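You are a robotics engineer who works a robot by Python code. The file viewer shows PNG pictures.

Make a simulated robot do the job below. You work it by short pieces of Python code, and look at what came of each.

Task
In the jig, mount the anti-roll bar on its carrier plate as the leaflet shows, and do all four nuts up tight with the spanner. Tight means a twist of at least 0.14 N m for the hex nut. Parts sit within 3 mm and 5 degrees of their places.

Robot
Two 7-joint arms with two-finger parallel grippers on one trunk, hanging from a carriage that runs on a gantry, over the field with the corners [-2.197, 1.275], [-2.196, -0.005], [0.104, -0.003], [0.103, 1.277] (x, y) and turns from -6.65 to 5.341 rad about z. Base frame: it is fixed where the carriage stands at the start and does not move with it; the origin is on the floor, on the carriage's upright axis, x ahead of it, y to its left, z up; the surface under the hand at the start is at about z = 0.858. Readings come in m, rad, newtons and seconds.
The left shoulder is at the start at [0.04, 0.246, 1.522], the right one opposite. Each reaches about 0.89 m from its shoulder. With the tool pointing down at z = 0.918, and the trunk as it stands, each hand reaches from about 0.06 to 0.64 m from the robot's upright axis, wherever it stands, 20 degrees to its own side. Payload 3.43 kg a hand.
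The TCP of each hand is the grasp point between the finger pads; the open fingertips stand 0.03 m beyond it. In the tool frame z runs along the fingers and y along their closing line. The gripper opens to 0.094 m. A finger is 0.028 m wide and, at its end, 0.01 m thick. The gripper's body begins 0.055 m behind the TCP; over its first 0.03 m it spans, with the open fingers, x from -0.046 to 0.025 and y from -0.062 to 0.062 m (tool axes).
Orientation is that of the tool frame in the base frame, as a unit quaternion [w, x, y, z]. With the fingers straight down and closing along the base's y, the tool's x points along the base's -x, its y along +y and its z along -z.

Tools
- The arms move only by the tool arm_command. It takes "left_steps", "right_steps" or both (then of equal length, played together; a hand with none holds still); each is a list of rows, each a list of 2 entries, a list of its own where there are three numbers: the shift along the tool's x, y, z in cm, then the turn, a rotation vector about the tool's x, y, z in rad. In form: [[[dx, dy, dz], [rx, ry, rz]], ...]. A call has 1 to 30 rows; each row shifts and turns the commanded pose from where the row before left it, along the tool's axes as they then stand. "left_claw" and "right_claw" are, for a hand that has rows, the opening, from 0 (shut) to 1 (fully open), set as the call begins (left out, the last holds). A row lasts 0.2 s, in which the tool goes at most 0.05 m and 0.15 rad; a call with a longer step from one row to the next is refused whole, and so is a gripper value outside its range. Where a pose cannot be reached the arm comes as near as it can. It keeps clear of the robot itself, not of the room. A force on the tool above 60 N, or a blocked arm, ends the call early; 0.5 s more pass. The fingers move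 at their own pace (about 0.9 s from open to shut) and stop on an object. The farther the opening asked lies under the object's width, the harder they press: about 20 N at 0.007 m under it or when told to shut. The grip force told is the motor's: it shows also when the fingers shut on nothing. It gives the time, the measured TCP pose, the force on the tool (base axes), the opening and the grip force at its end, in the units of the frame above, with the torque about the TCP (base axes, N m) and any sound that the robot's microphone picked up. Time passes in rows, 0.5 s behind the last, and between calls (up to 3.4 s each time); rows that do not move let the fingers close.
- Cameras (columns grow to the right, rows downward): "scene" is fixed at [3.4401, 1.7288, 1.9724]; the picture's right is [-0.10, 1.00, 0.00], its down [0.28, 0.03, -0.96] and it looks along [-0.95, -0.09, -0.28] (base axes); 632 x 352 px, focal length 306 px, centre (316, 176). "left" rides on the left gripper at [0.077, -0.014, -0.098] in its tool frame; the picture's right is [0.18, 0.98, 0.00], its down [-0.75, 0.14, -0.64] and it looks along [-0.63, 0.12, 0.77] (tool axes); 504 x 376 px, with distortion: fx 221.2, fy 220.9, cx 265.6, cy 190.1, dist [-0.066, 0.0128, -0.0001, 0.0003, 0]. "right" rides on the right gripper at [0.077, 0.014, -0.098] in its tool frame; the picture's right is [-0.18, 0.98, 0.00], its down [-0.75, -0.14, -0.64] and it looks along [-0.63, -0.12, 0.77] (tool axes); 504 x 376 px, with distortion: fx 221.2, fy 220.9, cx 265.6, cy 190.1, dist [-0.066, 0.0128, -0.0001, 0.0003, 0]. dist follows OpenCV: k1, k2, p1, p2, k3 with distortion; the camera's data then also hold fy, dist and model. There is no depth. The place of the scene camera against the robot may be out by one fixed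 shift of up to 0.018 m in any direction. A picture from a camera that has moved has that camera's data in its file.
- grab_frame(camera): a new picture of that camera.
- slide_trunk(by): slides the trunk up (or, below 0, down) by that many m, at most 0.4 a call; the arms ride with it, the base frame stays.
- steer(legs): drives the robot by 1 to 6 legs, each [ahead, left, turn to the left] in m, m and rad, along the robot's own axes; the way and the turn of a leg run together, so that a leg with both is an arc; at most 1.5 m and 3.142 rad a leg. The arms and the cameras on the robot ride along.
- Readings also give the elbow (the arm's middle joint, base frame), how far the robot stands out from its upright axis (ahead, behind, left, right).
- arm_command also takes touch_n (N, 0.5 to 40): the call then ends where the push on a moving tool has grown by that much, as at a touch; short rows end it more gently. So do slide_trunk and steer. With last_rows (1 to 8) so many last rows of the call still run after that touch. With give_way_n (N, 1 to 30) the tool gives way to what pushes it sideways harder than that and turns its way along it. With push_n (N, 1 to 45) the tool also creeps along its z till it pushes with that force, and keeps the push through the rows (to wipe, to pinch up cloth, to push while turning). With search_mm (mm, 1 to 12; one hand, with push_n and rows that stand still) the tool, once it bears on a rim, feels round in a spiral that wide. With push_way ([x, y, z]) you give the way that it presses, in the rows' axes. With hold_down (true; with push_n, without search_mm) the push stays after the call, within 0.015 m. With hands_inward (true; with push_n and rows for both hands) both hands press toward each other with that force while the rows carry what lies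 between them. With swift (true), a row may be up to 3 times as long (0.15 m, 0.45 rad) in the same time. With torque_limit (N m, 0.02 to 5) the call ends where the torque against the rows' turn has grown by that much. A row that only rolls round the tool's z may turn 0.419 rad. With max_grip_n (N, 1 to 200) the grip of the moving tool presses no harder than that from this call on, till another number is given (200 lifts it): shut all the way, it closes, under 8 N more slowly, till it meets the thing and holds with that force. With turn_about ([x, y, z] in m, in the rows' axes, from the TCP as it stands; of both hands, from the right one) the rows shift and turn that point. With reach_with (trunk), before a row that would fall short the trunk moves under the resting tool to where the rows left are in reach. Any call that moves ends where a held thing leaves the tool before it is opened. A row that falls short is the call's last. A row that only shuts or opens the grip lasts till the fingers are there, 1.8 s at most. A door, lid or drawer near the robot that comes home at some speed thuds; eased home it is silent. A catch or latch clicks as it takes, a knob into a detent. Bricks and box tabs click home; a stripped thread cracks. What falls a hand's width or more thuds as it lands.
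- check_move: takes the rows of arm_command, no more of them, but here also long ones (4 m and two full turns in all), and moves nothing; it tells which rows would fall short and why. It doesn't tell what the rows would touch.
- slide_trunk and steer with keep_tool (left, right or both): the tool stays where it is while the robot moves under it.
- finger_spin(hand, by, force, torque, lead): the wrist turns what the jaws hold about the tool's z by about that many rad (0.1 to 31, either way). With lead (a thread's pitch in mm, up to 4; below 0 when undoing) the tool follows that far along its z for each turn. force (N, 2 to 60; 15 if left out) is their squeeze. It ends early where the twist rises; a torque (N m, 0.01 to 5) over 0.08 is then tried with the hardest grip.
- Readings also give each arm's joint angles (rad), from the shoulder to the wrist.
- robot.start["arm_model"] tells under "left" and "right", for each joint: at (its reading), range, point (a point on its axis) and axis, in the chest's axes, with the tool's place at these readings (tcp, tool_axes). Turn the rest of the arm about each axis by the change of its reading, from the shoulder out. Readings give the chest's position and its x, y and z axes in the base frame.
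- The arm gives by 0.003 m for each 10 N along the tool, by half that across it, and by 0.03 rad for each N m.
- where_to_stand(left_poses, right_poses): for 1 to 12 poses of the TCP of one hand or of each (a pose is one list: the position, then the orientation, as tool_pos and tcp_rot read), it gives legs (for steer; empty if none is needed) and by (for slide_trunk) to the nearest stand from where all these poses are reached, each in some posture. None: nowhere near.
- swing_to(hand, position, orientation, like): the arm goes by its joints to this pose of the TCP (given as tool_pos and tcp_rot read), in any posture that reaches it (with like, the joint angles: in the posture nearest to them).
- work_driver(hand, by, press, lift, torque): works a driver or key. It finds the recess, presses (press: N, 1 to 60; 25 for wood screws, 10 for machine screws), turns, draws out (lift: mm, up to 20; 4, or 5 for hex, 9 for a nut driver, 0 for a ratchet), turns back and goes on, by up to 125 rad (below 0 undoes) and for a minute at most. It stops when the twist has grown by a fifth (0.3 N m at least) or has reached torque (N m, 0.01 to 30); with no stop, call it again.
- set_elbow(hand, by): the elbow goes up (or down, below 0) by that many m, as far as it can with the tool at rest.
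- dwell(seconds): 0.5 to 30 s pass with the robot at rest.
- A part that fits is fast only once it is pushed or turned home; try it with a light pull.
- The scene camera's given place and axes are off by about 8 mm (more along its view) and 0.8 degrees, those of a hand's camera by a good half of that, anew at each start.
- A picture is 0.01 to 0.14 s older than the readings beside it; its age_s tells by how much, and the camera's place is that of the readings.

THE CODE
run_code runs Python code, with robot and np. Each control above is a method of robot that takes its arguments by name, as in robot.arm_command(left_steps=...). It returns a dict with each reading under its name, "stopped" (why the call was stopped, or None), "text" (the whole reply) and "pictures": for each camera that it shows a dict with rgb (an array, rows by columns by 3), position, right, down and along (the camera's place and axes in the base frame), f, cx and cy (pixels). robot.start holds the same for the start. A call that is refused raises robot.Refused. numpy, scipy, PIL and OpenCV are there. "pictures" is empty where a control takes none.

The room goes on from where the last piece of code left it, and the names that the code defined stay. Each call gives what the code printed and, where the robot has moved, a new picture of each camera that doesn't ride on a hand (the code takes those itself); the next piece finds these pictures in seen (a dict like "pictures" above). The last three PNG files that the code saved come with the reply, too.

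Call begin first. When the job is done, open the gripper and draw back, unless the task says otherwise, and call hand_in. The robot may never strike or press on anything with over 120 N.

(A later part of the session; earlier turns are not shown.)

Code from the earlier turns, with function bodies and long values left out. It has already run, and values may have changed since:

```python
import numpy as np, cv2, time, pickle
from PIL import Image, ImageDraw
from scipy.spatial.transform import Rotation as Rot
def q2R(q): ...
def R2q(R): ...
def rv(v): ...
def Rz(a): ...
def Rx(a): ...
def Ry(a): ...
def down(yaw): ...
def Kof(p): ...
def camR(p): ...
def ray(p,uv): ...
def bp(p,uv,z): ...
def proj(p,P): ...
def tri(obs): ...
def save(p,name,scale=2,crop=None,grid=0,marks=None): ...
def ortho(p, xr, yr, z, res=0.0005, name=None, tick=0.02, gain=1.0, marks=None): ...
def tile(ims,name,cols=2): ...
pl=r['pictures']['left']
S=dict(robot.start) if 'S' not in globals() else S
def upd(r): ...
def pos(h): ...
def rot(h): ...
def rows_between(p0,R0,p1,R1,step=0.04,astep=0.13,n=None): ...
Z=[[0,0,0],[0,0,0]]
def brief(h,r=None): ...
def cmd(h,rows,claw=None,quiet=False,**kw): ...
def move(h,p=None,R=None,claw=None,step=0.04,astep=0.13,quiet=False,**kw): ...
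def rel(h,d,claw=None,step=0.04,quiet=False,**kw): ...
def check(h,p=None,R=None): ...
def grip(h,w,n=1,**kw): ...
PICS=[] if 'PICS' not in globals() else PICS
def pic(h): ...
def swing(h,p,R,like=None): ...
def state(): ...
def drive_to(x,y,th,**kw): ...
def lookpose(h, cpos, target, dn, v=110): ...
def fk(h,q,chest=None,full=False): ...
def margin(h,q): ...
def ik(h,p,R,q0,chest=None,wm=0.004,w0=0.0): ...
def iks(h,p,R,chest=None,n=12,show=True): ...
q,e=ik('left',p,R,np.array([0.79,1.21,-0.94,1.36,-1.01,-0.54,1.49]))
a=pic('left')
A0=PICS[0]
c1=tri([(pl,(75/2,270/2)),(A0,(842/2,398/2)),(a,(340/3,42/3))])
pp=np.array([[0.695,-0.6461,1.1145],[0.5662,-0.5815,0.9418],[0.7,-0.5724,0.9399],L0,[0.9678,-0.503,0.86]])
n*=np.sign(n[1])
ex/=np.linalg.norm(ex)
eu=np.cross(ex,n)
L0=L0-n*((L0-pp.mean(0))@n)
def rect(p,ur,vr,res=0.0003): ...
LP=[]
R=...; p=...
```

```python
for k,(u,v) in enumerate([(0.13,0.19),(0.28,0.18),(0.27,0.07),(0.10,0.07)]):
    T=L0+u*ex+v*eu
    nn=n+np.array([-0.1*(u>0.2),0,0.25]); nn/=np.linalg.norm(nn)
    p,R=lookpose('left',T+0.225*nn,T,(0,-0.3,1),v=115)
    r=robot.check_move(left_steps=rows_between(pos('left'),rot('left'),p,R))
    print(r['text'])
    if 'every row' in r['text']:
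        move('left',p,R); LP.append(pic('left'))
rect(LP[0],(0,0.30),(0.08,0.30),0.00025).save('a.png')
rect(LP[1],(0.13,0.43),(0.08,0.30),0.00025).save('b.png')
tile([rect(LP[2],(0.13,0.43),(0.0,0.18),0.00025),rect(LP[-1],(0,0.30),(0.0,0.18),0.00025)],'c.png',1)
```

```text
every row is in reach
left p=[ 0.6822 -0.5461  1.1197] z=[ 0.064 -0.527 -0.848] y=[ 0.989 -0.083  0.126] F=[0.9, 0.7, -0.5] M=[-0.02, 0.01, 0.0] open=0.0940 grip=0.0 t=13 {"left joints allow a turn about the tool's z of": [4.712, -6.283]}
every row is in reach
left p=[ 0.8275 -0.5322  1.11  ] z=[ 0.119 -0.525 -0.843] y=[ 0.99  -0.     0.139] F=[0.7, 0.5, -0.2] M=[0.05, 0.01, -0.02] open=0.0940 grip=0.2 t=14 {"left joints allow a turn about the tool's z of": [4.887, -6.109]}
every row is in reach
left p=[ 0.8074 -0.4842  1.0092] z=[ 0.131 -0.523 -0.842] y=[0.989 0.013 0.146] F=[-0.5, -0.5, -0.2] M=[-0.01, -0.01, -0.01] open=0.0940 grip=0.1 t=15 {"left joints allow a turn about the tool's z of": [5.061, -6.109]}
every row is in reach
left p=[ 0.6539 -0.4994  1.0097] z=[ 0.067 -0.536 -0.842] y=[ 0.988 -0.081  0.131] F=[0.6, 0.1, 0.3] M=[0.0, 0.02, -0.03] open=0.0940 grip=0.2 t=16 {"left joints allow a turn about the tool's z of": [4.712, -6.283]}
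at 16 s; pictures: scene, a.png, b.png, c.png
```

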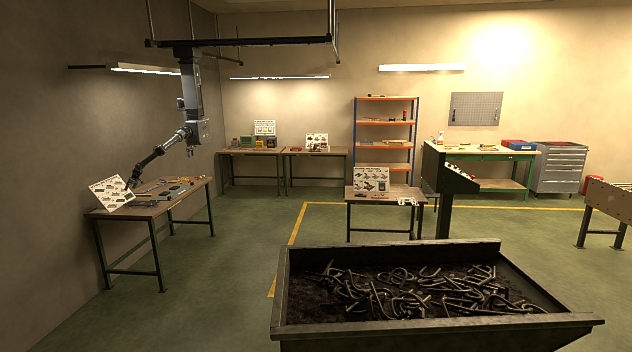

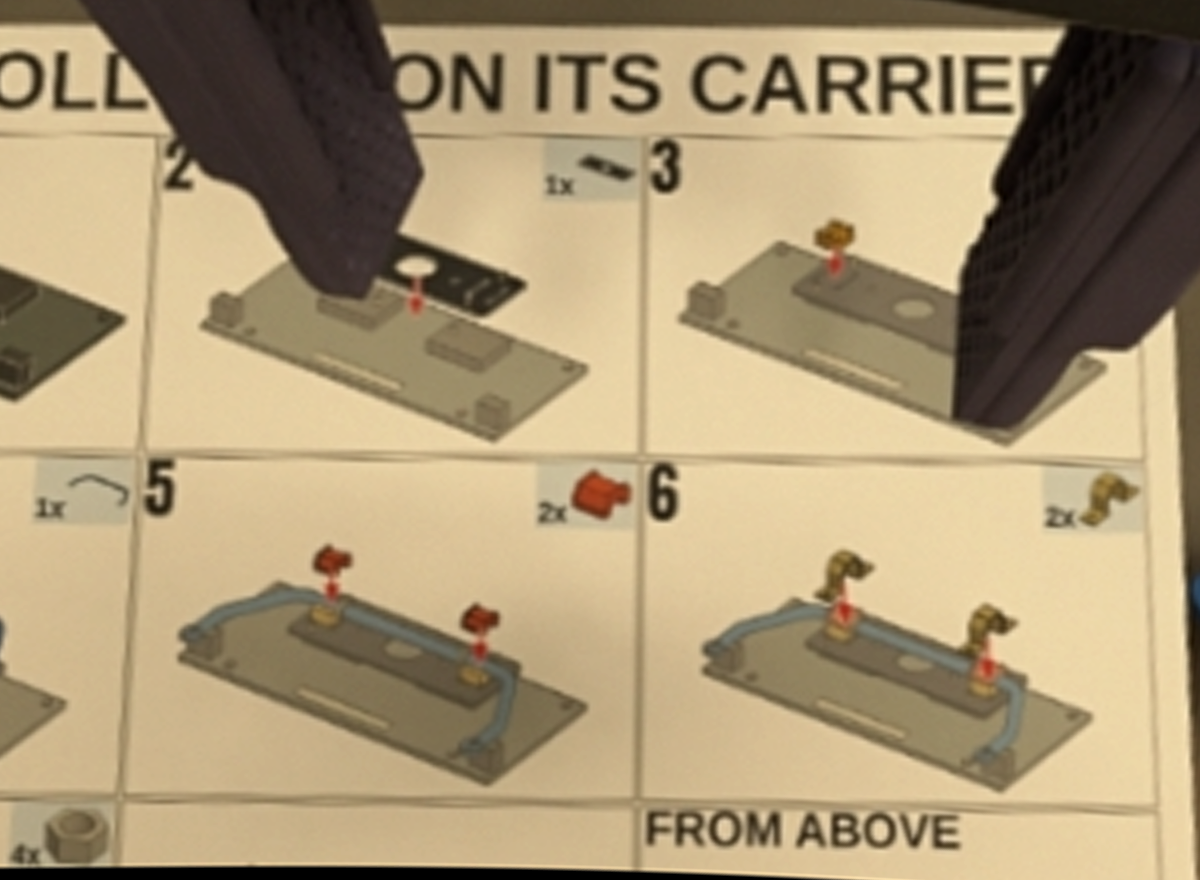

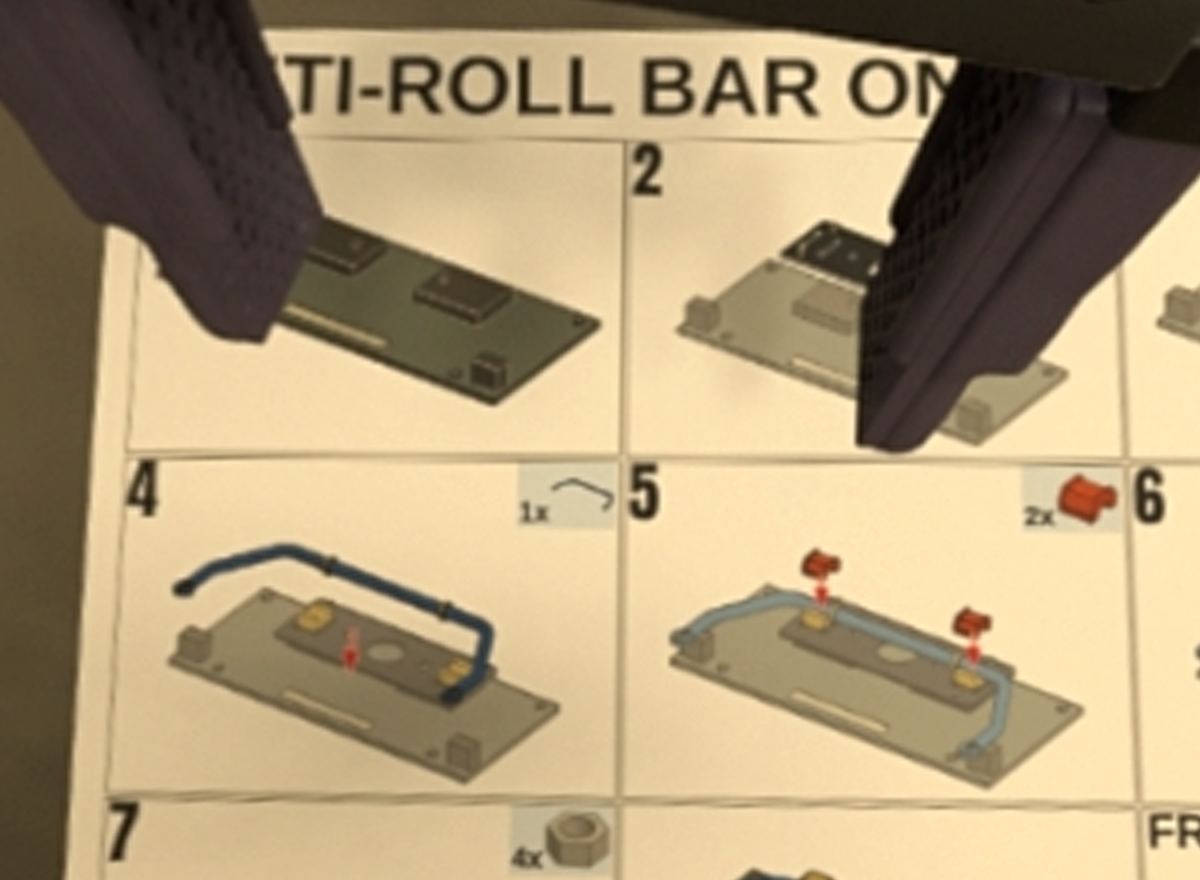

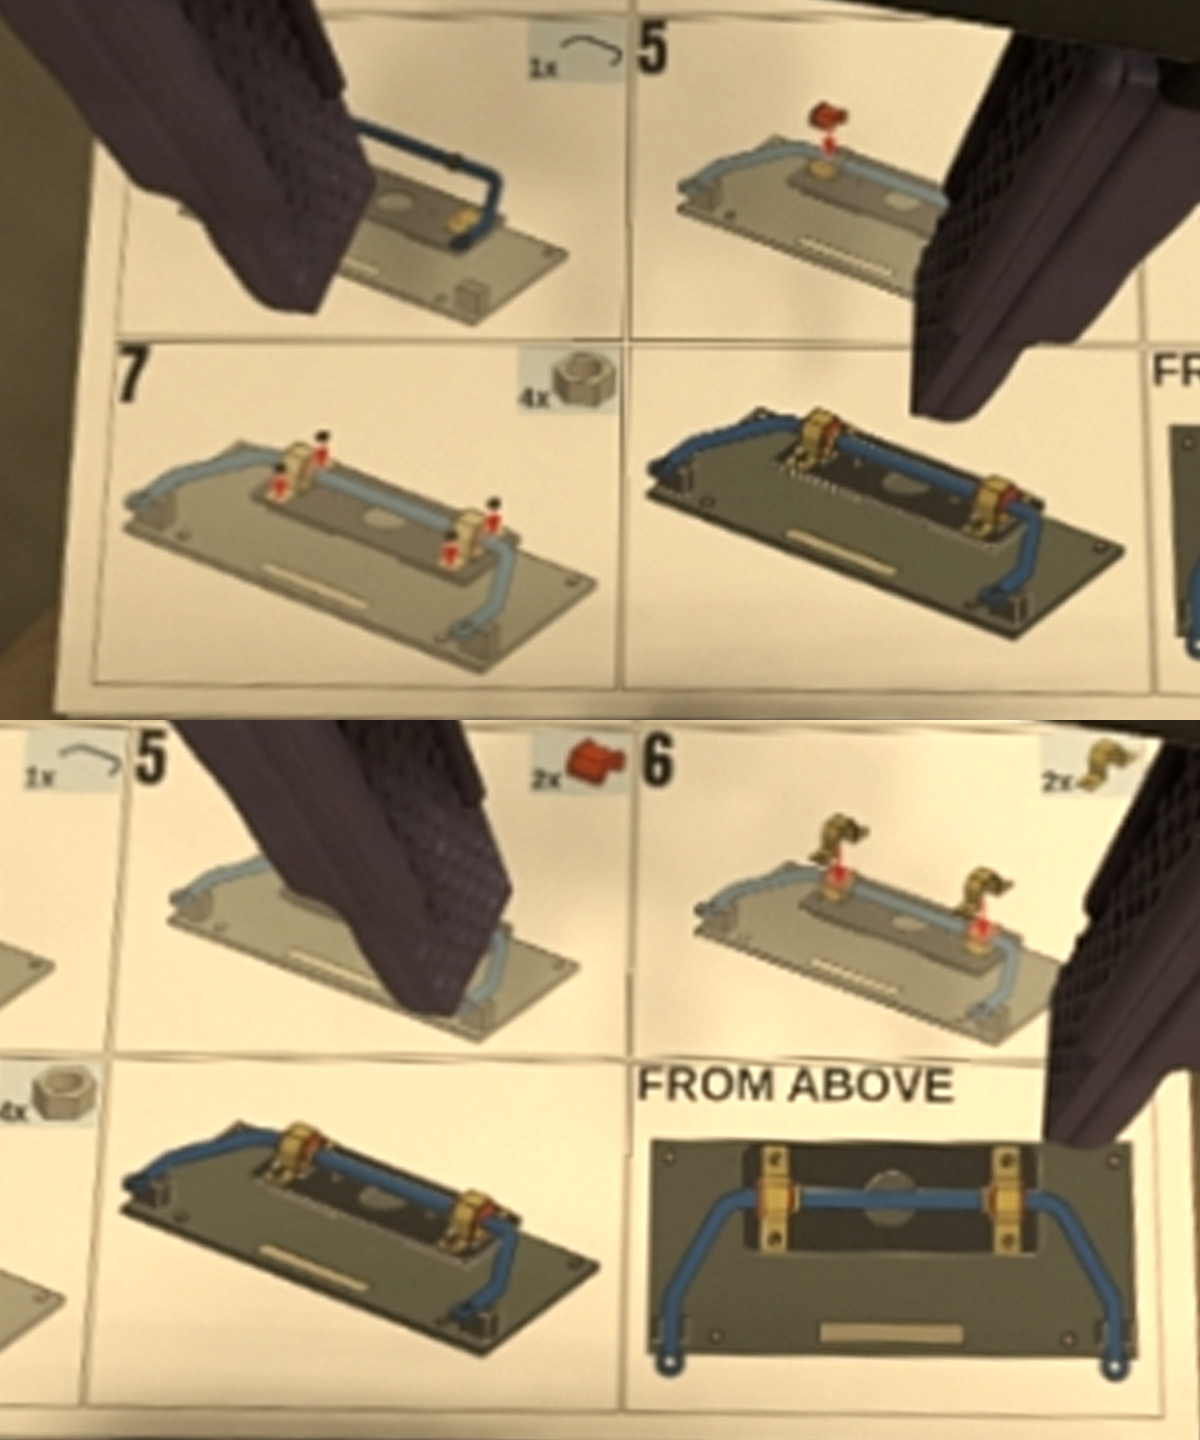

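```python
move('left',(0.66,-0.38,1.10),down(-np.pi/2))
SV=[]
for x,y,z in [(0.76,-0.30,1.06),(0.55,-0.24,1.08),(0.35,-0.22,1.08),(0.35,-0.45,1.08)]:
    R=down(-np.pi/2)@Ry(0.3)
    print(R[:,2])
    p=np.array([x,y,z])
    r=robot.check_move(left_steps=rows_between(pos('left'),rot('left'),p,R)); print(r['text'])
    if 'every row' in r['text']:
        move('left',p,R); SV.append(pic('left'))
state()
tile([save(p,None,2) for p in SV],'a.png')
```

```text
left p=[ 0.6618 -0.3799  1.1004] z=[-0.006  0.006 -1.   ] y=[ 1.    -0.003 -0.006] F=[-0.2, 0.0, -0.3] M=[0.03, 0.0, 0.03] open=0.0940 grip=0.0 t=18 {"left joints allow a turn about the tool's z of": [4.538, -1.396]}
[-0.      0.2955 -0.9553]
every row is in reach
left p=[ 0.761  -0.2987  1.0604] z=[-0.007  0.287 -0.958] y=[ 1.    -0.    -0.007] F=[-0.4, -0.5, -0.6] M=[0.01, -0.03, 0.03] open=0.0940 grip=0.1 t=19 {"left joints allow a turn about the tool's z of": [4.363, -1.745]}
[-0.      0.2955 -0.9553]
every row is in reach
left p=[ 0.5478 -0.2401  1.0783] z=[ 0.004  0.302 -0.953] y=[1.    0.008 0.007] F=[1.0, 0.5, -0.1] M=[0.02, 0.0, -0.02] open=0.0940 grip=0.1 t=21 {"left joints allow a turn about the tool's z of": [5.061, -0.873]}
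[-0.      0.2955 -0.9553]
every row is in reach
left p=[ 0.3533 -0.2229  1.0843] z=[ 0.002  0.298 -0.955] y=[ 1.    -0.002  0.001] F=[-0.6, 0.0, -0.5] M=[-0.01, 0.05, -0.02] open=0.0940 grip=0.0 t=22 {"left joints allow a turn about the tool's z of": [5.76, -0.175]}
[-0.      0.2955 -0.9553]
every row is in reach
left p=[ 0.346  -0.4473  1.0803] z=[-0.002  0.296 -0.955] y=[ 1.    -0.002 -0.003] F=[-0.7, -0.1, 0.0] M=[-0.01, -0.02, 0.03] open=0.0940 grip=0.0 t=24 {"left joints allow a turn about the tool's z of": [5.585, -0.698]}
left p=[ 0.346  -0.4473  1.0803] z=[-0.002  0.296 -0.955] y=[ 1.    -0.002 -0.003] F=[-0.7, -0.1, 0.0] M=[-0.01, -0.02, 0.03] open=0.0940 grip=0.0 t=24
   joints [1.459, 0.529, -2.007, 1.353, -1.276, 0.227, 2.356] elbow [0.4913, -0.323, 1.4739]
right p=[-0.2598 -0.2968  1.1595] z=[-0.     0.003 -1.   ] y=[0.999 0.034 0.   ] F=[0.2, 0.9, -0.2] M=[0.0, 0.02, 0.01] open=0.0942 grip=0.1 t=24
   joints [-0.838, 2.03, 0.265, 2.334, -0.906, -0.175, 2.527] elbow [-0.4533, -0.1889, 1.6036]
   base [0.0874, 0.0089, -1.534] chest [0.0873, 0.0086, 1.5212] out [0.592, 0.094, 0.476, 0.63]
at 24 s; pictures: scene
```

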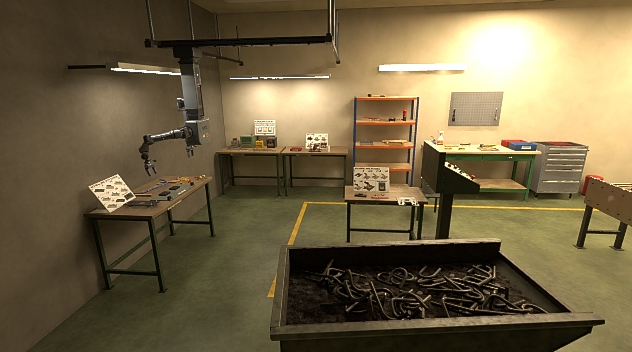

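View /workdir/runs/start0/a.png

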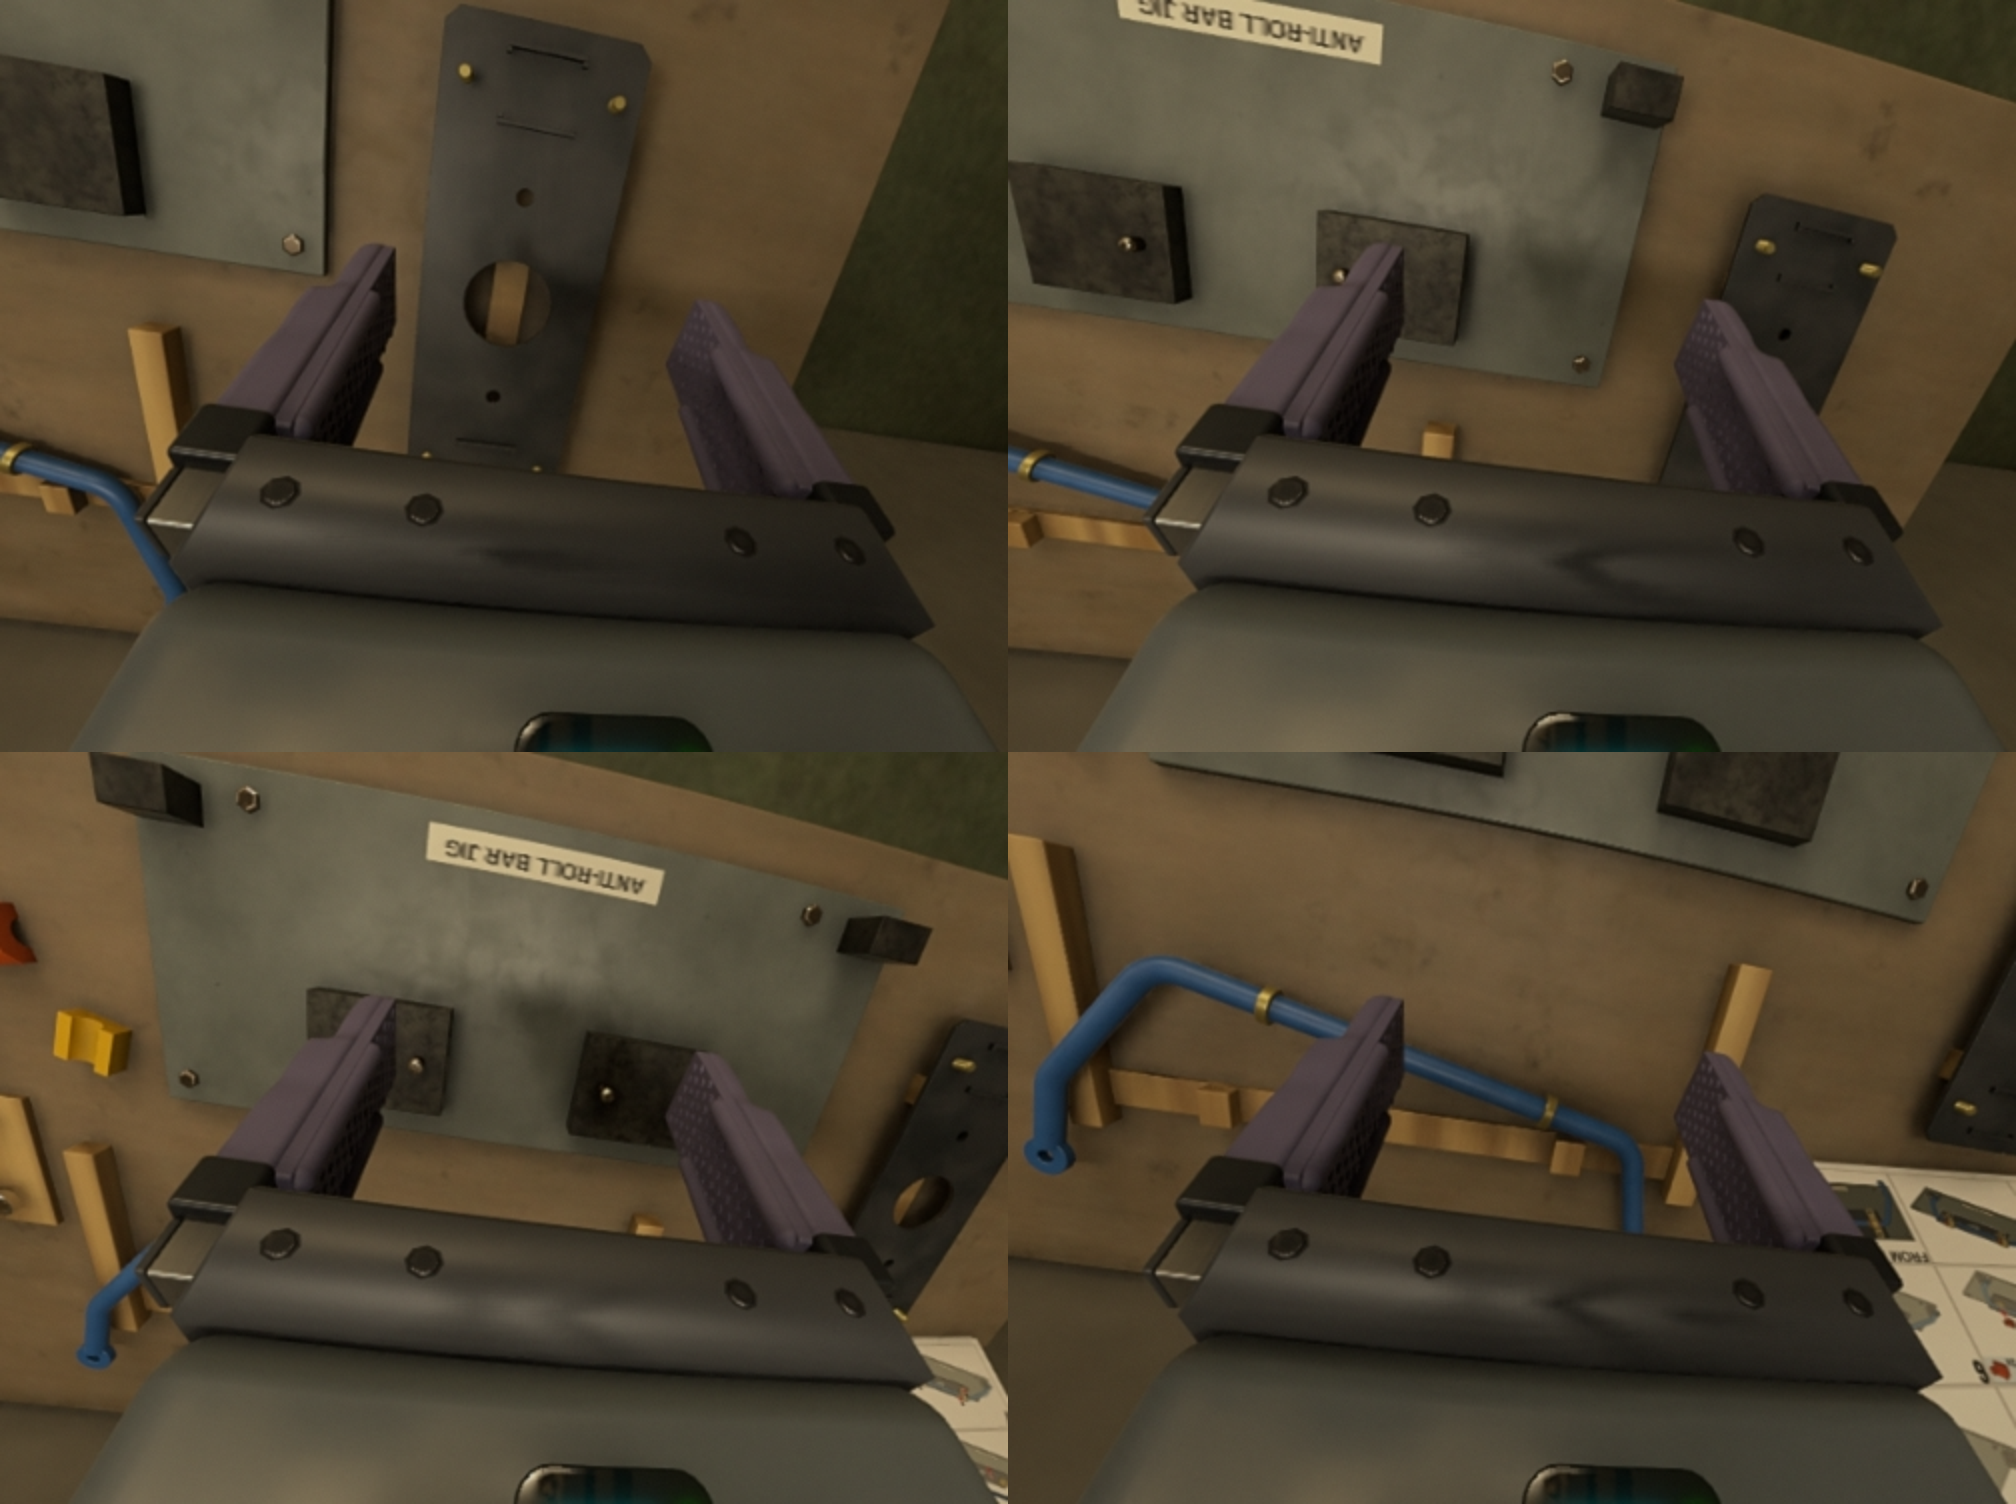

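```python
def err(h,p,R): return np.round((pos(h)-p)*1000,1), np.round(Rot.from_matrix(rot(h)@R.T).as_rotvec()*1000,1)
for i in range(3):
    r=cmd('left',[Z],quiet=True); print(err('left',p,R))
for i in range(4):
    r=move('left',p,R,quiet=True); print('corr',err('left',p,R))
print(r['text'])
for i in range(3):
    r=cmd('left',[[[0,0,-1],[0,0,0]],[[0,0,1],[0,0,0]]],quiet=True); print(err('left',p,R))
```

```text
(array([-4. ,  2.2,  0.4]), array([-0.4,  1.8, -2.6]))
(array([-4.1,  2.2,  0.4]), array([-4.8,  3. , -1. ]))
(array([-4.1,  2.3,  0.4]), array([-4.8,  3. , -1. ]))
corr (array([-1. ,  0.6, -2.2]), array([-0.6,  4.4, -0.8]))
corr (array([ 1. , -0.8, -0.6]), array([ 9.6, -3. ,  1. ]))
corr (array([ 0.7, -0.2,  1.3]), array([-1.8, -5.6, -0.8]))
corr (array([-0.1, -1.2, -1.9]), array([-0.4,  4.6, -2.2]))
time: 27.0
left_tool_pos: [0.3499, -0.4512, 1.0781]
left_tcp_rot: [-0.107, 0.7, 0.698, 0.104]
left_ft_force: [-0.1, -0.3, 0.3]
left_moment: [-0.03, -0.01, 0.0]
left_opening: 0.094
left_grip_force: 0.0
left_joint angles: [1.457, 0.532, -2.009, 1.34, -1.276, 0.227, 2.342]
left_elbow: [0.4943, -0.3226, 1.4735]
right_tool_pos: [-0.2601, -0.2971, 1.1596]
right_tcp_rot: [0.0, 0.695, 0.719, 0.001]
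right_ft_force: [0.2, 0.6, 0.0]
right_moment: [-0.01, -0.03, -0.01]
right_opening: 0.0942
right_grip_force: 0.1
right_joint angles: [-0.836, 2.028, 0.265, 2.334, -0.906, -0.173, 2.527]
right_elbow: [-0.4533, -0.1889, 1.6036]
left joints allow a turn about the tool's z of: [5.585, -0.698]
trunk travel left (down, up): [-0.675, 0.106]
robot x, y, heading: [0.0874, 0.0089, -1.534]
stands out: [0.594, 0.094, 0.477, 0.63]
chest position: [0.0871, 0.0084, 1.5211]
chest axes: [[0.0341, -0.9994, 0.0], [0.9994, 0.0341, 0.0], [0.0, 0.0, 1.0]]
(array([ 0.6,  0.1, -0.6]), array([-1.8,  3.2, -2.4]))
(array([-0.5,  0.2,  0.4]), array([-0.4,  4.6, -2.2]))
(array([-0.5,  0.2,  0.8]), array([-0.4,  4.6, -2.2]))
at 30 s; pictures: scene
```

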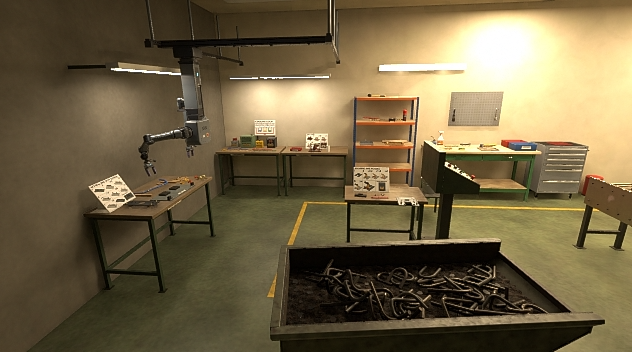

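```python
for p_ in PICS:
    if p_['cam']=='left':
        print(p_['id'],p_['tR'].T@(np.array(p_['position'])-p_['tp']), Rot.from_matrix(p_['tR'].T@camR(p_)).as_rotvec())
print(S['text'][-400:])
print(repr(PICS[-1]['position']),PICS[-1]['right'][0])
```

```text
0 [ 0.0773 -0.0163 -0.0991] [-0.5795 -0.4815  1.3262]
2 [ 0.0758 -0.0139 -0.1004] [-0.5797 -0.4813  1.3271]
3 [ 0.0756 -0.0146 -0.0976] [-0.5799 -0.4828  1.3236]
4 [ 0.0774 -0.0153 -0.0991] [-0.5815 -0.4807  1.3266]
5 [ 0.0764 -0.0152 -0.0971] [-0.5825 -0.4795  1.3254]
6 [ 0.0777 -0.0141 -0.1003] [-0.5807 -0.4804  1.3248]
7 [ 0.0773 -0.0149 -0.0994] [-0.5803 -0.4781  1.3264]
8 [ 0.0771 -0.0149 -0.0996] [-0.5776 -0.4819  1.3289]
9 [ 0.0773 -0.0156 -0.0987] [-0.5799 -0.4801  1.324 ]
10 [ 0.0758 -0.0157 -0.0996] [-0.5788 -0.482   1.3236]
264, 2.337, -0.911, -0.169, 2.529]
right_elbow: [-0.4513, -0.1855, 1.6025]
left joints allow a turn about the tool's z of: [5.585, -0.698]
trunk travel left (down, up): [-0.675, 0.106]
robot x, y, heading: [0.0873, 0.0089, -1.534]
stands out: [0.594, 0.094, 0.476, 0.63]
chest position: [0.0869, 0.0082, 1.519]
chest axes: [[0.0341, -0.9994, 0.0001], [0.9994, 0.0341, 0.0001], [-0.0001, 0.0001, 1.0]]
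array([ 0.3308, -0.4044,  1.1979]) 0.9833
at 30 s; pictures: none, as the robot has not moved
```

```python
lib5 = r'''
CM={h:(pos(h),rot(h)) for h in ('left','right')}
def sync(h,k=1.0):
    p,R=CM[h]; w=Rot.from_matrix(rot(h)@R.T).as_rotvec()
    CM[h]=(p+k*(pos(h)-p), rv(k*w)@R)
def cp(h): return CM[h][0].copy()
def cR(h): return CM[h][1].copy()
def apply_rows(p,R,rows,ta=None):
    p=p.copy(); R=R.copy(); ta=np.zeros(3) if ta is None else np.array(ta,float)
    c=p+R@ta
    for d,w in rows:
        c=c+R@(np.array(d,float)/100); R=R@rv(w)
    return c-R@ta,R
def brief(h,r=None):
    R=rot(h)
    s='%s p=%s z=%s yaw=%.3f F=%s M=%s open=%.4f grip=%.1f t=%.0f'%(h[0],pos(h),np.round(R[:,2],3),np.arctan2(-R[0,1],R[1,1]),S[h+'_ft_force'],S[h+'_moment'],S[h+'_opening'],S[h+'_grip_force'],S['time'])
    if r is not None:
        if r.get('stopped'): s+=' STOP:'+str(r['stopped'])
        ex={k:v for k,v in r.items() if k not in robot.start and k not in ('pictures','text') and 'joints allow' not in k}
        if ex: s+=' '+str(ex)
    print(s)
def cmd(h,rows,claw=None,quiet=False,k=0.25,**kw):
    a={h+'_steps':rows}
    if claw is not None: a[h+'_claw']=float(claw)
    a.update(kw)
    r=upd(robot.arm_command(**a))
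    CM[h]=apply_rows(*CM[h],rows,kw.get('turn_about'))
    dev=np.linalg.norm(pos(h)-CM[h][0]); adev=np.linalg.norm(Rot.from_matrix(rot(h)@CM[h][1].T).as_rotvec())
    if dev>0.006 or adev>0.04: sync(h); print('  (off by %.4f m %.3f rad)'%(dev,adev))
    elif r.get('stopped') or 'push_n' in kw or 'give_way_n' in kw:
        p,R=CM[h]; CM[h]=(pos(h),R if adev<0.015 else rot(h))
    else: sync(h,k)
    if not quiet or r.get('stopped'): brief(h,r)
    return r
def move(h,p=None,R=None,claw=None,step=0.04,astep=0.13,quiet=False,safe=True,**kw):
    p=cp(h) if p is None else np.array(p,float); R=cR(h) if R is None else R
    rows=rows_between(cp(h),cR(h),p,R,step,astep)
    if safe and (np.linalg.norm(p-cp(h))>0.03 or len(rows)>3):
        t=robot.check_move(**{h+'_steps':rows if len(rows)<=30 else rows_between(cp(h),cR(h),p,R,n=30)})['text']
        if 'every row is in reach' not in t: raise RuntimeError(t)
    while rows:
        r=cmd(h,rows[:30],claw,quiet or len(rows)>30,**kw); rows=rows[30:]
        if r.get('stopped'): break
    return r
def rel(h,d,claw=None,**kw): return move(h,cp(h)+np.array(d,float),None,claw,**kw)
def check(h,p=None,R=None):
    p=cp(h) if p is None else np.array(p,float); R=cR(h) if R is None else R
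    rows=rows_between(cp(h),cR(h),p,R,0.05,0.15)
    if len(rows)>30: rows=rows_between(cp(h),cR(h),p,R,n=30)
    r=robot.check_move(**{h+'_steps':rows}); print(r['text']); return 'every row is in reach' in r['text']
def swing(h,p,R,like=None):
    kw={} if like is None else {'like':[float(x) for x in like]}
    r=upd(robot.swing_to(hand=h,position=[float(x) for x in p],orientation=R2q(R),**kw)); brief(h,r)
    CM[h]=(np.array(p,float),R.copy()); sync(h,0.3 if np.linalg.norm(pos(h)-p)<0.004 else 1); return r
def pic(h):
    p=robot.grab_frame(camera=h)['pictures'][h]
    p=dict(p); p['cam']=h
    if h!='scene': p['tp']=pos(h); p['tR']=rot(h); p['cp']=cp(h); p['cR']=cR(h); p['open']=S[h+'_opening']; p['q']=list(S[h+'_joint angles'])
    p['id']=len(PICS); PICS.append(p); return p
'''
exec(lib5)
CL=[]
for i,(yaw,x,y,z,tilt) in enumerate([(-0.5,0.35,-0.22,1.04,0),(-0.75,0.40,-0.22,1.0,0.2),(-1,0.36,-0.2,1.06,0),(-1,0.33,-0.2,0.98,0.25),(-1.25,0.35,-0.2,1.03,0),(-1.5,0.38,-0.21,1.07,0),(-1.5,0.33,-0.16,0.98,0.2),(-1.75,0.35,-0.22,1.03,0),(-1.95,0.35,-0.2,1.05,0.1),(-1.95,0.42,-0.19,0.98,0)]):
    try:
        move('left',(x,y,z),down(yaw*np.pi)@Ry(tilt)); CL.append(pic('left'))
    except RuntimeError as e: print(i,e)
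tile([save(p,None,1) for p in CL],'a.png',3)
```

```text
l p=[ 0.3491 -0.2208  1.035 ] z=[-0.001 -0.001 -1.   ] yaw=-1.565 F=[0.6, 0.6, 0.3] M=[0.01, 0.02, -0.02] open=0.0940 grip=0.0 t=31
l p=[ 0.3991 -0.2195  0.9975] z=[ 0.141  0.138 -0.98 ] yaw=-2.358 F=[-0.7, -1.4, -0.2] M=[-0.01, -0.01, -0.01] open=0.0940 grip=0.0 t=33
l p=[ 0.361  -0.2023  1.06  ] z=[ 0.002 -0.002 -1.   ] yaw=3.140 F=[-0.7, -0.4, 0.7] M=[0.0, 0.03, 0.0] open=0.0940 grip=0.0 t=35
l p=[ 0.3321 -0.199   0.9812] z=[ 0.25  -0.    -0.968] yaw=3.140 F=[0.1, 0.4, 0.8] M=[0.0, -0.02, -0.02] open=0.0940 grip=0.1 t=36
l p=[ 0.3505 -0.1996  1.03  ] z=[-0.001 -0.008 -1.   ] yaw=2.356 F=[0.1, 0.3, -0.3] M=[-0.01, 0.02, 0.0] open=0.0940 grip=0.1 t=38
l p=[ 0.3789 -0.211   1.0695] z=[-0.001 -0.001 -1.   ] yaw=1.567 F=[0.8, -0.3, 0.8] M=[0.01, 0.01, -0.02] open=0.0940 grip=0.1 t=40
l p=[ 0.3285 -0.1636  0.9802] z=[ 0.003 -0.197 -0.98 ] yaw=1.570 F=[0.4, 0.7, -0.5] M=[0.0, -0.02, 0.0] open=0.0940 grip=0.0 t=41
l p=[ 0.352  -0.2175  1.0307] z=[-0.004 -0.002 -1.   ] yaw=0.790 F=[0.3, 1.0, 0.5] M=[-0.03, 0.0, -0.02] open=0.0940 grip=0.0 t=43
l p=[ 0.3507 -0.2007  1.0477] z=[-0.095 -0.018 -0.995] yaw=0.158 F=[-0.2, -0.7, 0.8] M=[-0.01, 0.02, 0.0] open=0.0940 grip=0.0 t=45
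l p=[ 0.4205 -0.1923  0.9789] z=[-0.002  0.004 -1.   ] yaw=0.160 F=[-0.1, 0.5, -0.5] M=[0.0, -0.01, 0.01] open=0.0940 grip=0.1 t=46
at 46 s; pictures: scene, a.png
```

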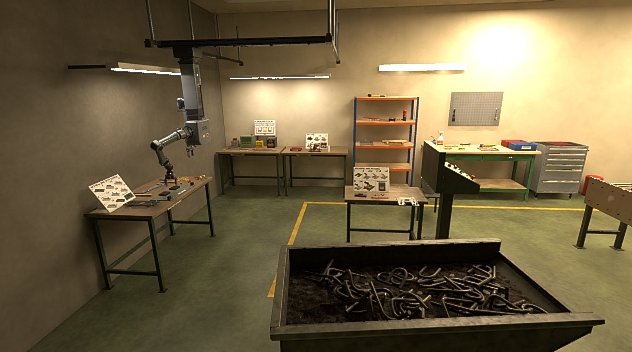

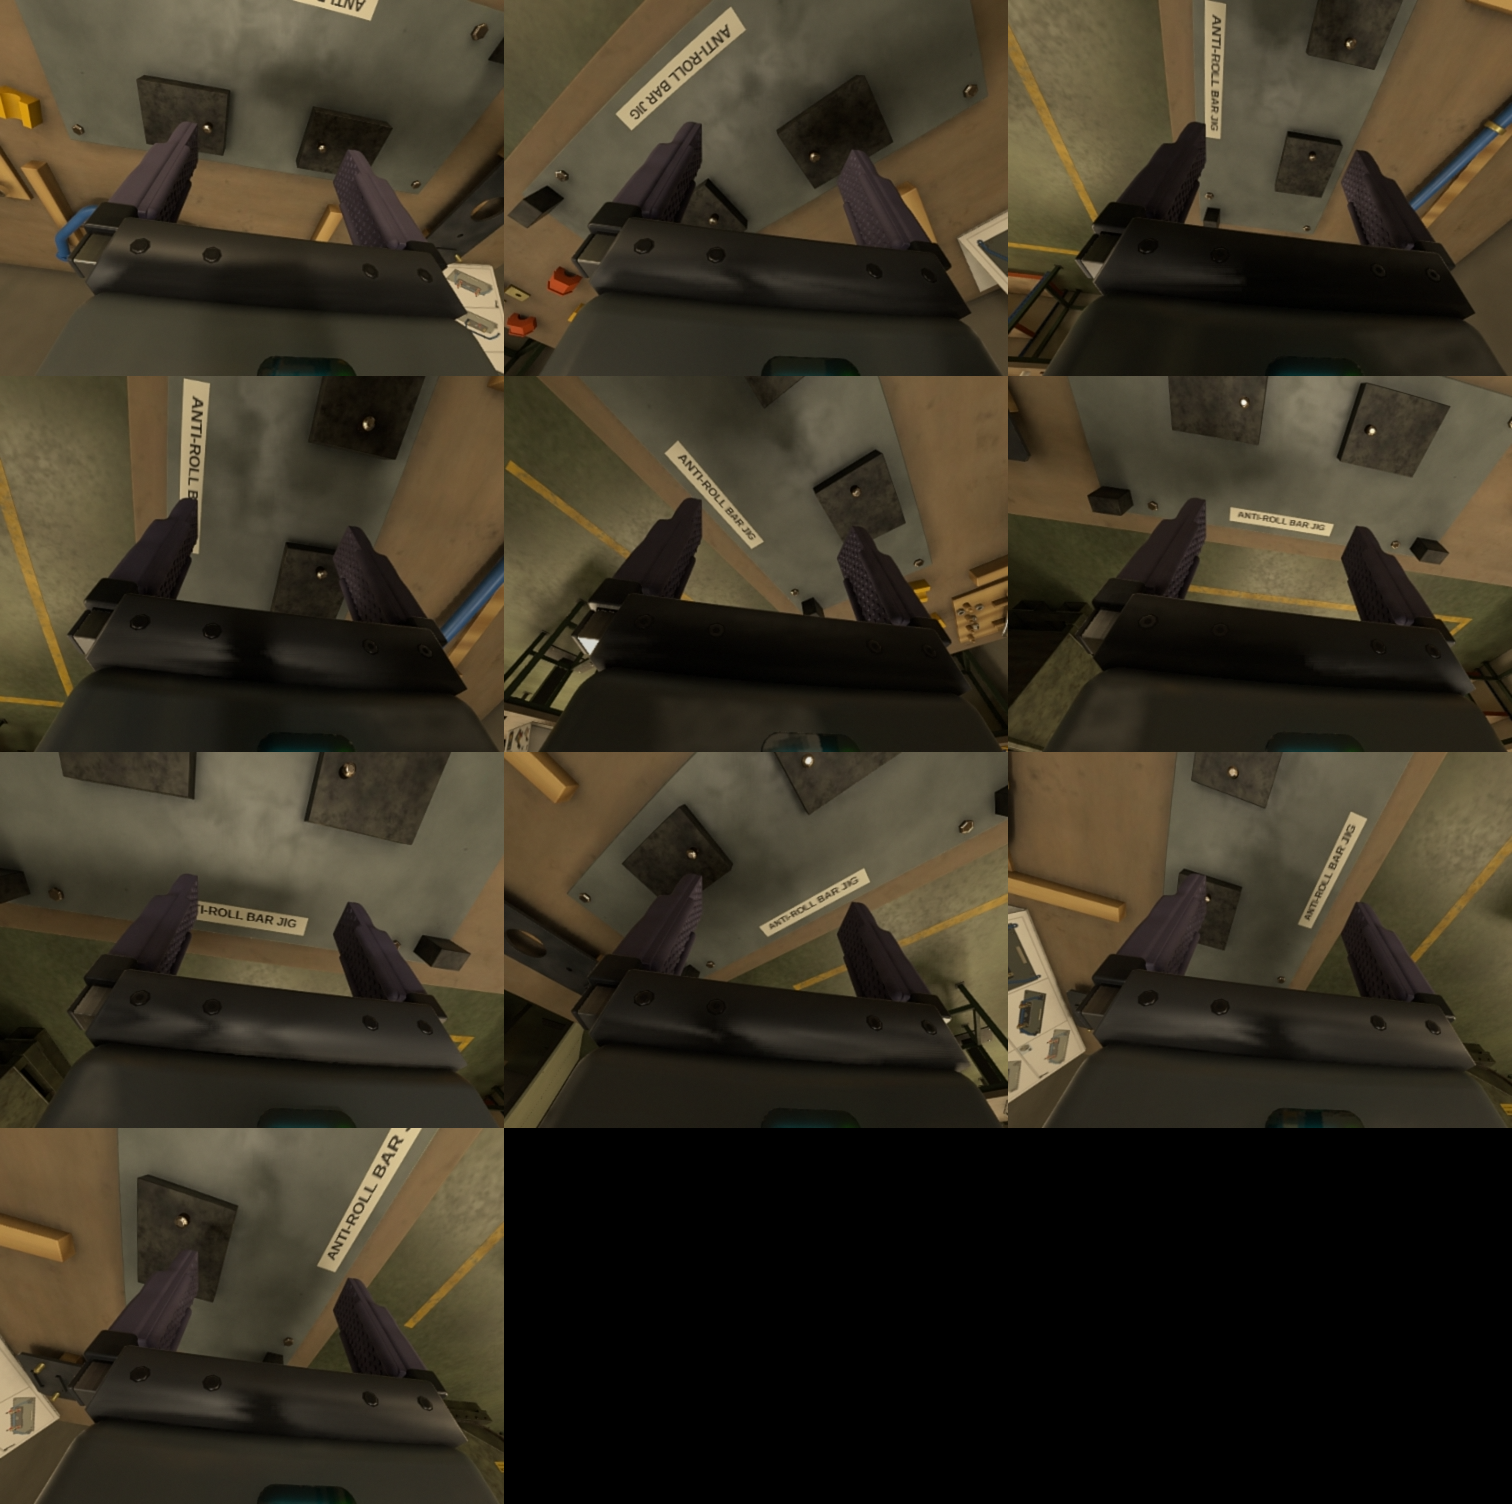

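```python
move('left',(0.62,-0.22,1.12),down(-1.5*np.pi))
for yaw in [-np.pi/2,0,np.pi/2,np.pi]:
    print('yaw',yaw); iks('right',(-0.05,-0.3,1.0),down(yaw),n=8)
SR=[]
for x,y,z in [(-0.12,-0.17,1.05),(-0.1,-0.28,1.02),(-0.1,-0.40,1.0)]:
    try:
        move('right',(x,y,z),down(-np.pi/2)@Ry(0.25)); SR.append(pic('right'))
    except RuntimeError as e: print(e)
state()
for p_,nm in zip(SR,'abc'): save(p_,nm+'.png',3,crop=(0,0,504,280),grid=50)
```

```text
l p=[ 0.6182 -0.2175  1.1195] z=[ 0.  0. -1.] yaw=1.571 F=[-0.4, 0.2, 0.2] M=[-0.04, 0.01, 0.01] open=0.0940 grip=0.0 t=48
yaw -1.5707963267948966
[ 1.01  0.63 -1.77  1.91 -1.19 -0.6   2.81] margin 0.19 elbow [-0.3242 -0.2887  1.3578]
yaw 0
no ik
yaw 1.5707963267948966
[ 1.13  0.6  -1.93  1.93 -1.1  -0.55 -0.28] margin 0.37 elbow [-0.3147 -0.3089  1.3826]
yaw 3.141592653589793
[ 1.15  0.59 -1.95  1.93 -1.09 -0.54 -1.84] margin 0.38 elbow [-0.313  -0.3115  1.3859]
[-0.23  0.23 -0.56  1.97  0.63 -1.68  1.58] margin 0.33 elbow [-0.218   0.0078  1.1879]
right hand would fall short: row 4, 5, 6 (row 4: joint 1, 2 at its end (1 is at the shoulder); short by 0.03 m and 0.035 rad; another posture of the arm reaches the last pose; with reach_with the robot looks for a place from which the rows are in reach)
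right hand would fall short: row 3, 4, 5, 6 (row 3: joint 1, 2 at its end (1 is at the shoulder); short by 0.009 m and 0.017 rad; another posture of the arm reaches the last pose; with reach_with the robot looks for a place from which the rows are in reach)
right hand would fall short: row 3, 4, 5, 6, 7 (row 3: joint 1, 2 at its end (1 is at the shoulder); short by 0.006 m and 0.0 rad; another posture of the arm reaches the last pose; with reach_with the robot looks for a place from which the rows are in reach)
l p=[ 0.6182 -0.2175  1.1195] z=[ 0.  0. -1.] yaw=1.571 F=[-0.4, 0.2, 0.2] M=[-0.04, 0.01, 0.01] open=0.0940 grip=0.0 t=48
   joints [1.337, 1.773, -1.843, 2.044, -1.096, -0.176, -1.384] elbow [0.6691, 0.0264, 1.5208]
r p=[-0.2599 -0.297   1.1595] z=[ 0.001  0.001 -1.   ] yaw=-1.537 F=[-0.8, -0.6, -0.2] M=[-0.01, 0.0, -0.04] open=0.0942 grip=0.0 t=48
   joints [-0.826, 2.026, 0.264, 2.337, -0.911, -0.169, 2.529] elbow [-0.4562, -0.1848, 1.6022]
   base [0.0874, 0.0089, -1.534] chest [0.0878, 0.0082, 1.5192] out [0.366, 0.094, 0.649, 0.63]
at 48 s; pictures: scene
```

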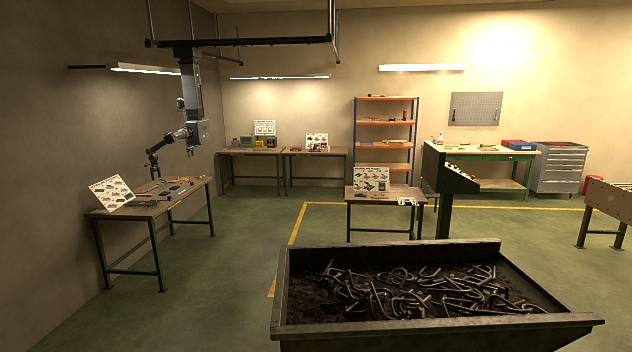

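```python
p=np.array([-0.15,-0.35,1.1]); R=down(np.pi/2)
q,e=ik('right',p,R,np.array([1.13,0.6,-1.93,1.93,-1.1,-0.55,-0.28])); print(q,e)
swing('right',p,R,q)
SR=[]
for x,y,z in [(-0.1,-0.40,1.0),(-0.1,-0.27,1.02),(-0.1,-0.16,1.02)]:
    try:
        move('right',(x,y,z),down(np.pi/2)@Ry(0.2)); SR.append(pic('right'))
    except RuntimeError as e: print(e)
state()
for p_,nm in zip(SR,'abc'): save(p_,nm+'.png',3,crop=(0,0,504,280),grid=50)
```

```text
[ 1.464   0.9139 -1.99    2.1037 -1.1589 -0.3056 -0.3971] 4.771468543677186e-05
r p=[-0.1494 -0.3513  1.0999] z=[-0.     0.003 -1.   ] yaw=1.576 F=[-0.6, 0.0, -0.3] M=[0.01, 0.02, 0.02] open=0.0942 grip=0.0 t=54
r p=[-0.0996 -0.3986  0.9998] z=[-0.002 -0.197 -0.98 ] yaw=1.575 F=[0.6, -1.4, 0.2] M=[0.01, -0.01, 0.01] open=0.0942 grip=0.1 t=55
r p=[-0.0996 -0.2684  1.0183] z=[-0.003 -0.197 -0.98 ] yaw=1.571 F=[1.4, 0.2, 0.0] M=[0.01, 0.0, -0.02] open=0.0942 grip=0.1 t=56
r p=[-0.0957 -0.1593  1.0201] z=[-0.001 -0.198 -0.98 ] yaw=1.571 F=[-1.2, -0.8, -0.2] M=[-0.02, -0.01, -0.02] open=0.0942 grip=0.0 t=57
l p=[ 0.618  -0.2188  1.1204] z=[ 0.  0. -1.] yaw=1.565 F=[0.5, -0.5, 0.3] M=[0.01, 0.01, -0.01] open=0.0940 grip=0.0 t=57
   joints [1.368, 1.766, -1.881, 2.037, -1.093, -0.185, -1.389] elbow [0.6722, 0.0257, 1.5195]
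r p=[-0.0957 -0.1593  1.0201] z=[-0.001 -0.198 -0.98 ] yaw=1.571 F=[-1.2, -0.8, -0.2] M=[-0.02, -0.01, -0.02] open=0.0942 grip=0.0 t=57
   joints [0.983, 0.75, -2.161, 2.313, -0.951, -1.168, -0.187] elbow [-0.3635, -0.26, 1.3611]
   base [0.0873, 0.0089, -1.534] chest [0.0873, 0.0081, 1.5229] out [0.35, 0.094, 0.649, 0.538]
at 57 s; pictures: scene, a.png, b.png, c.png
```

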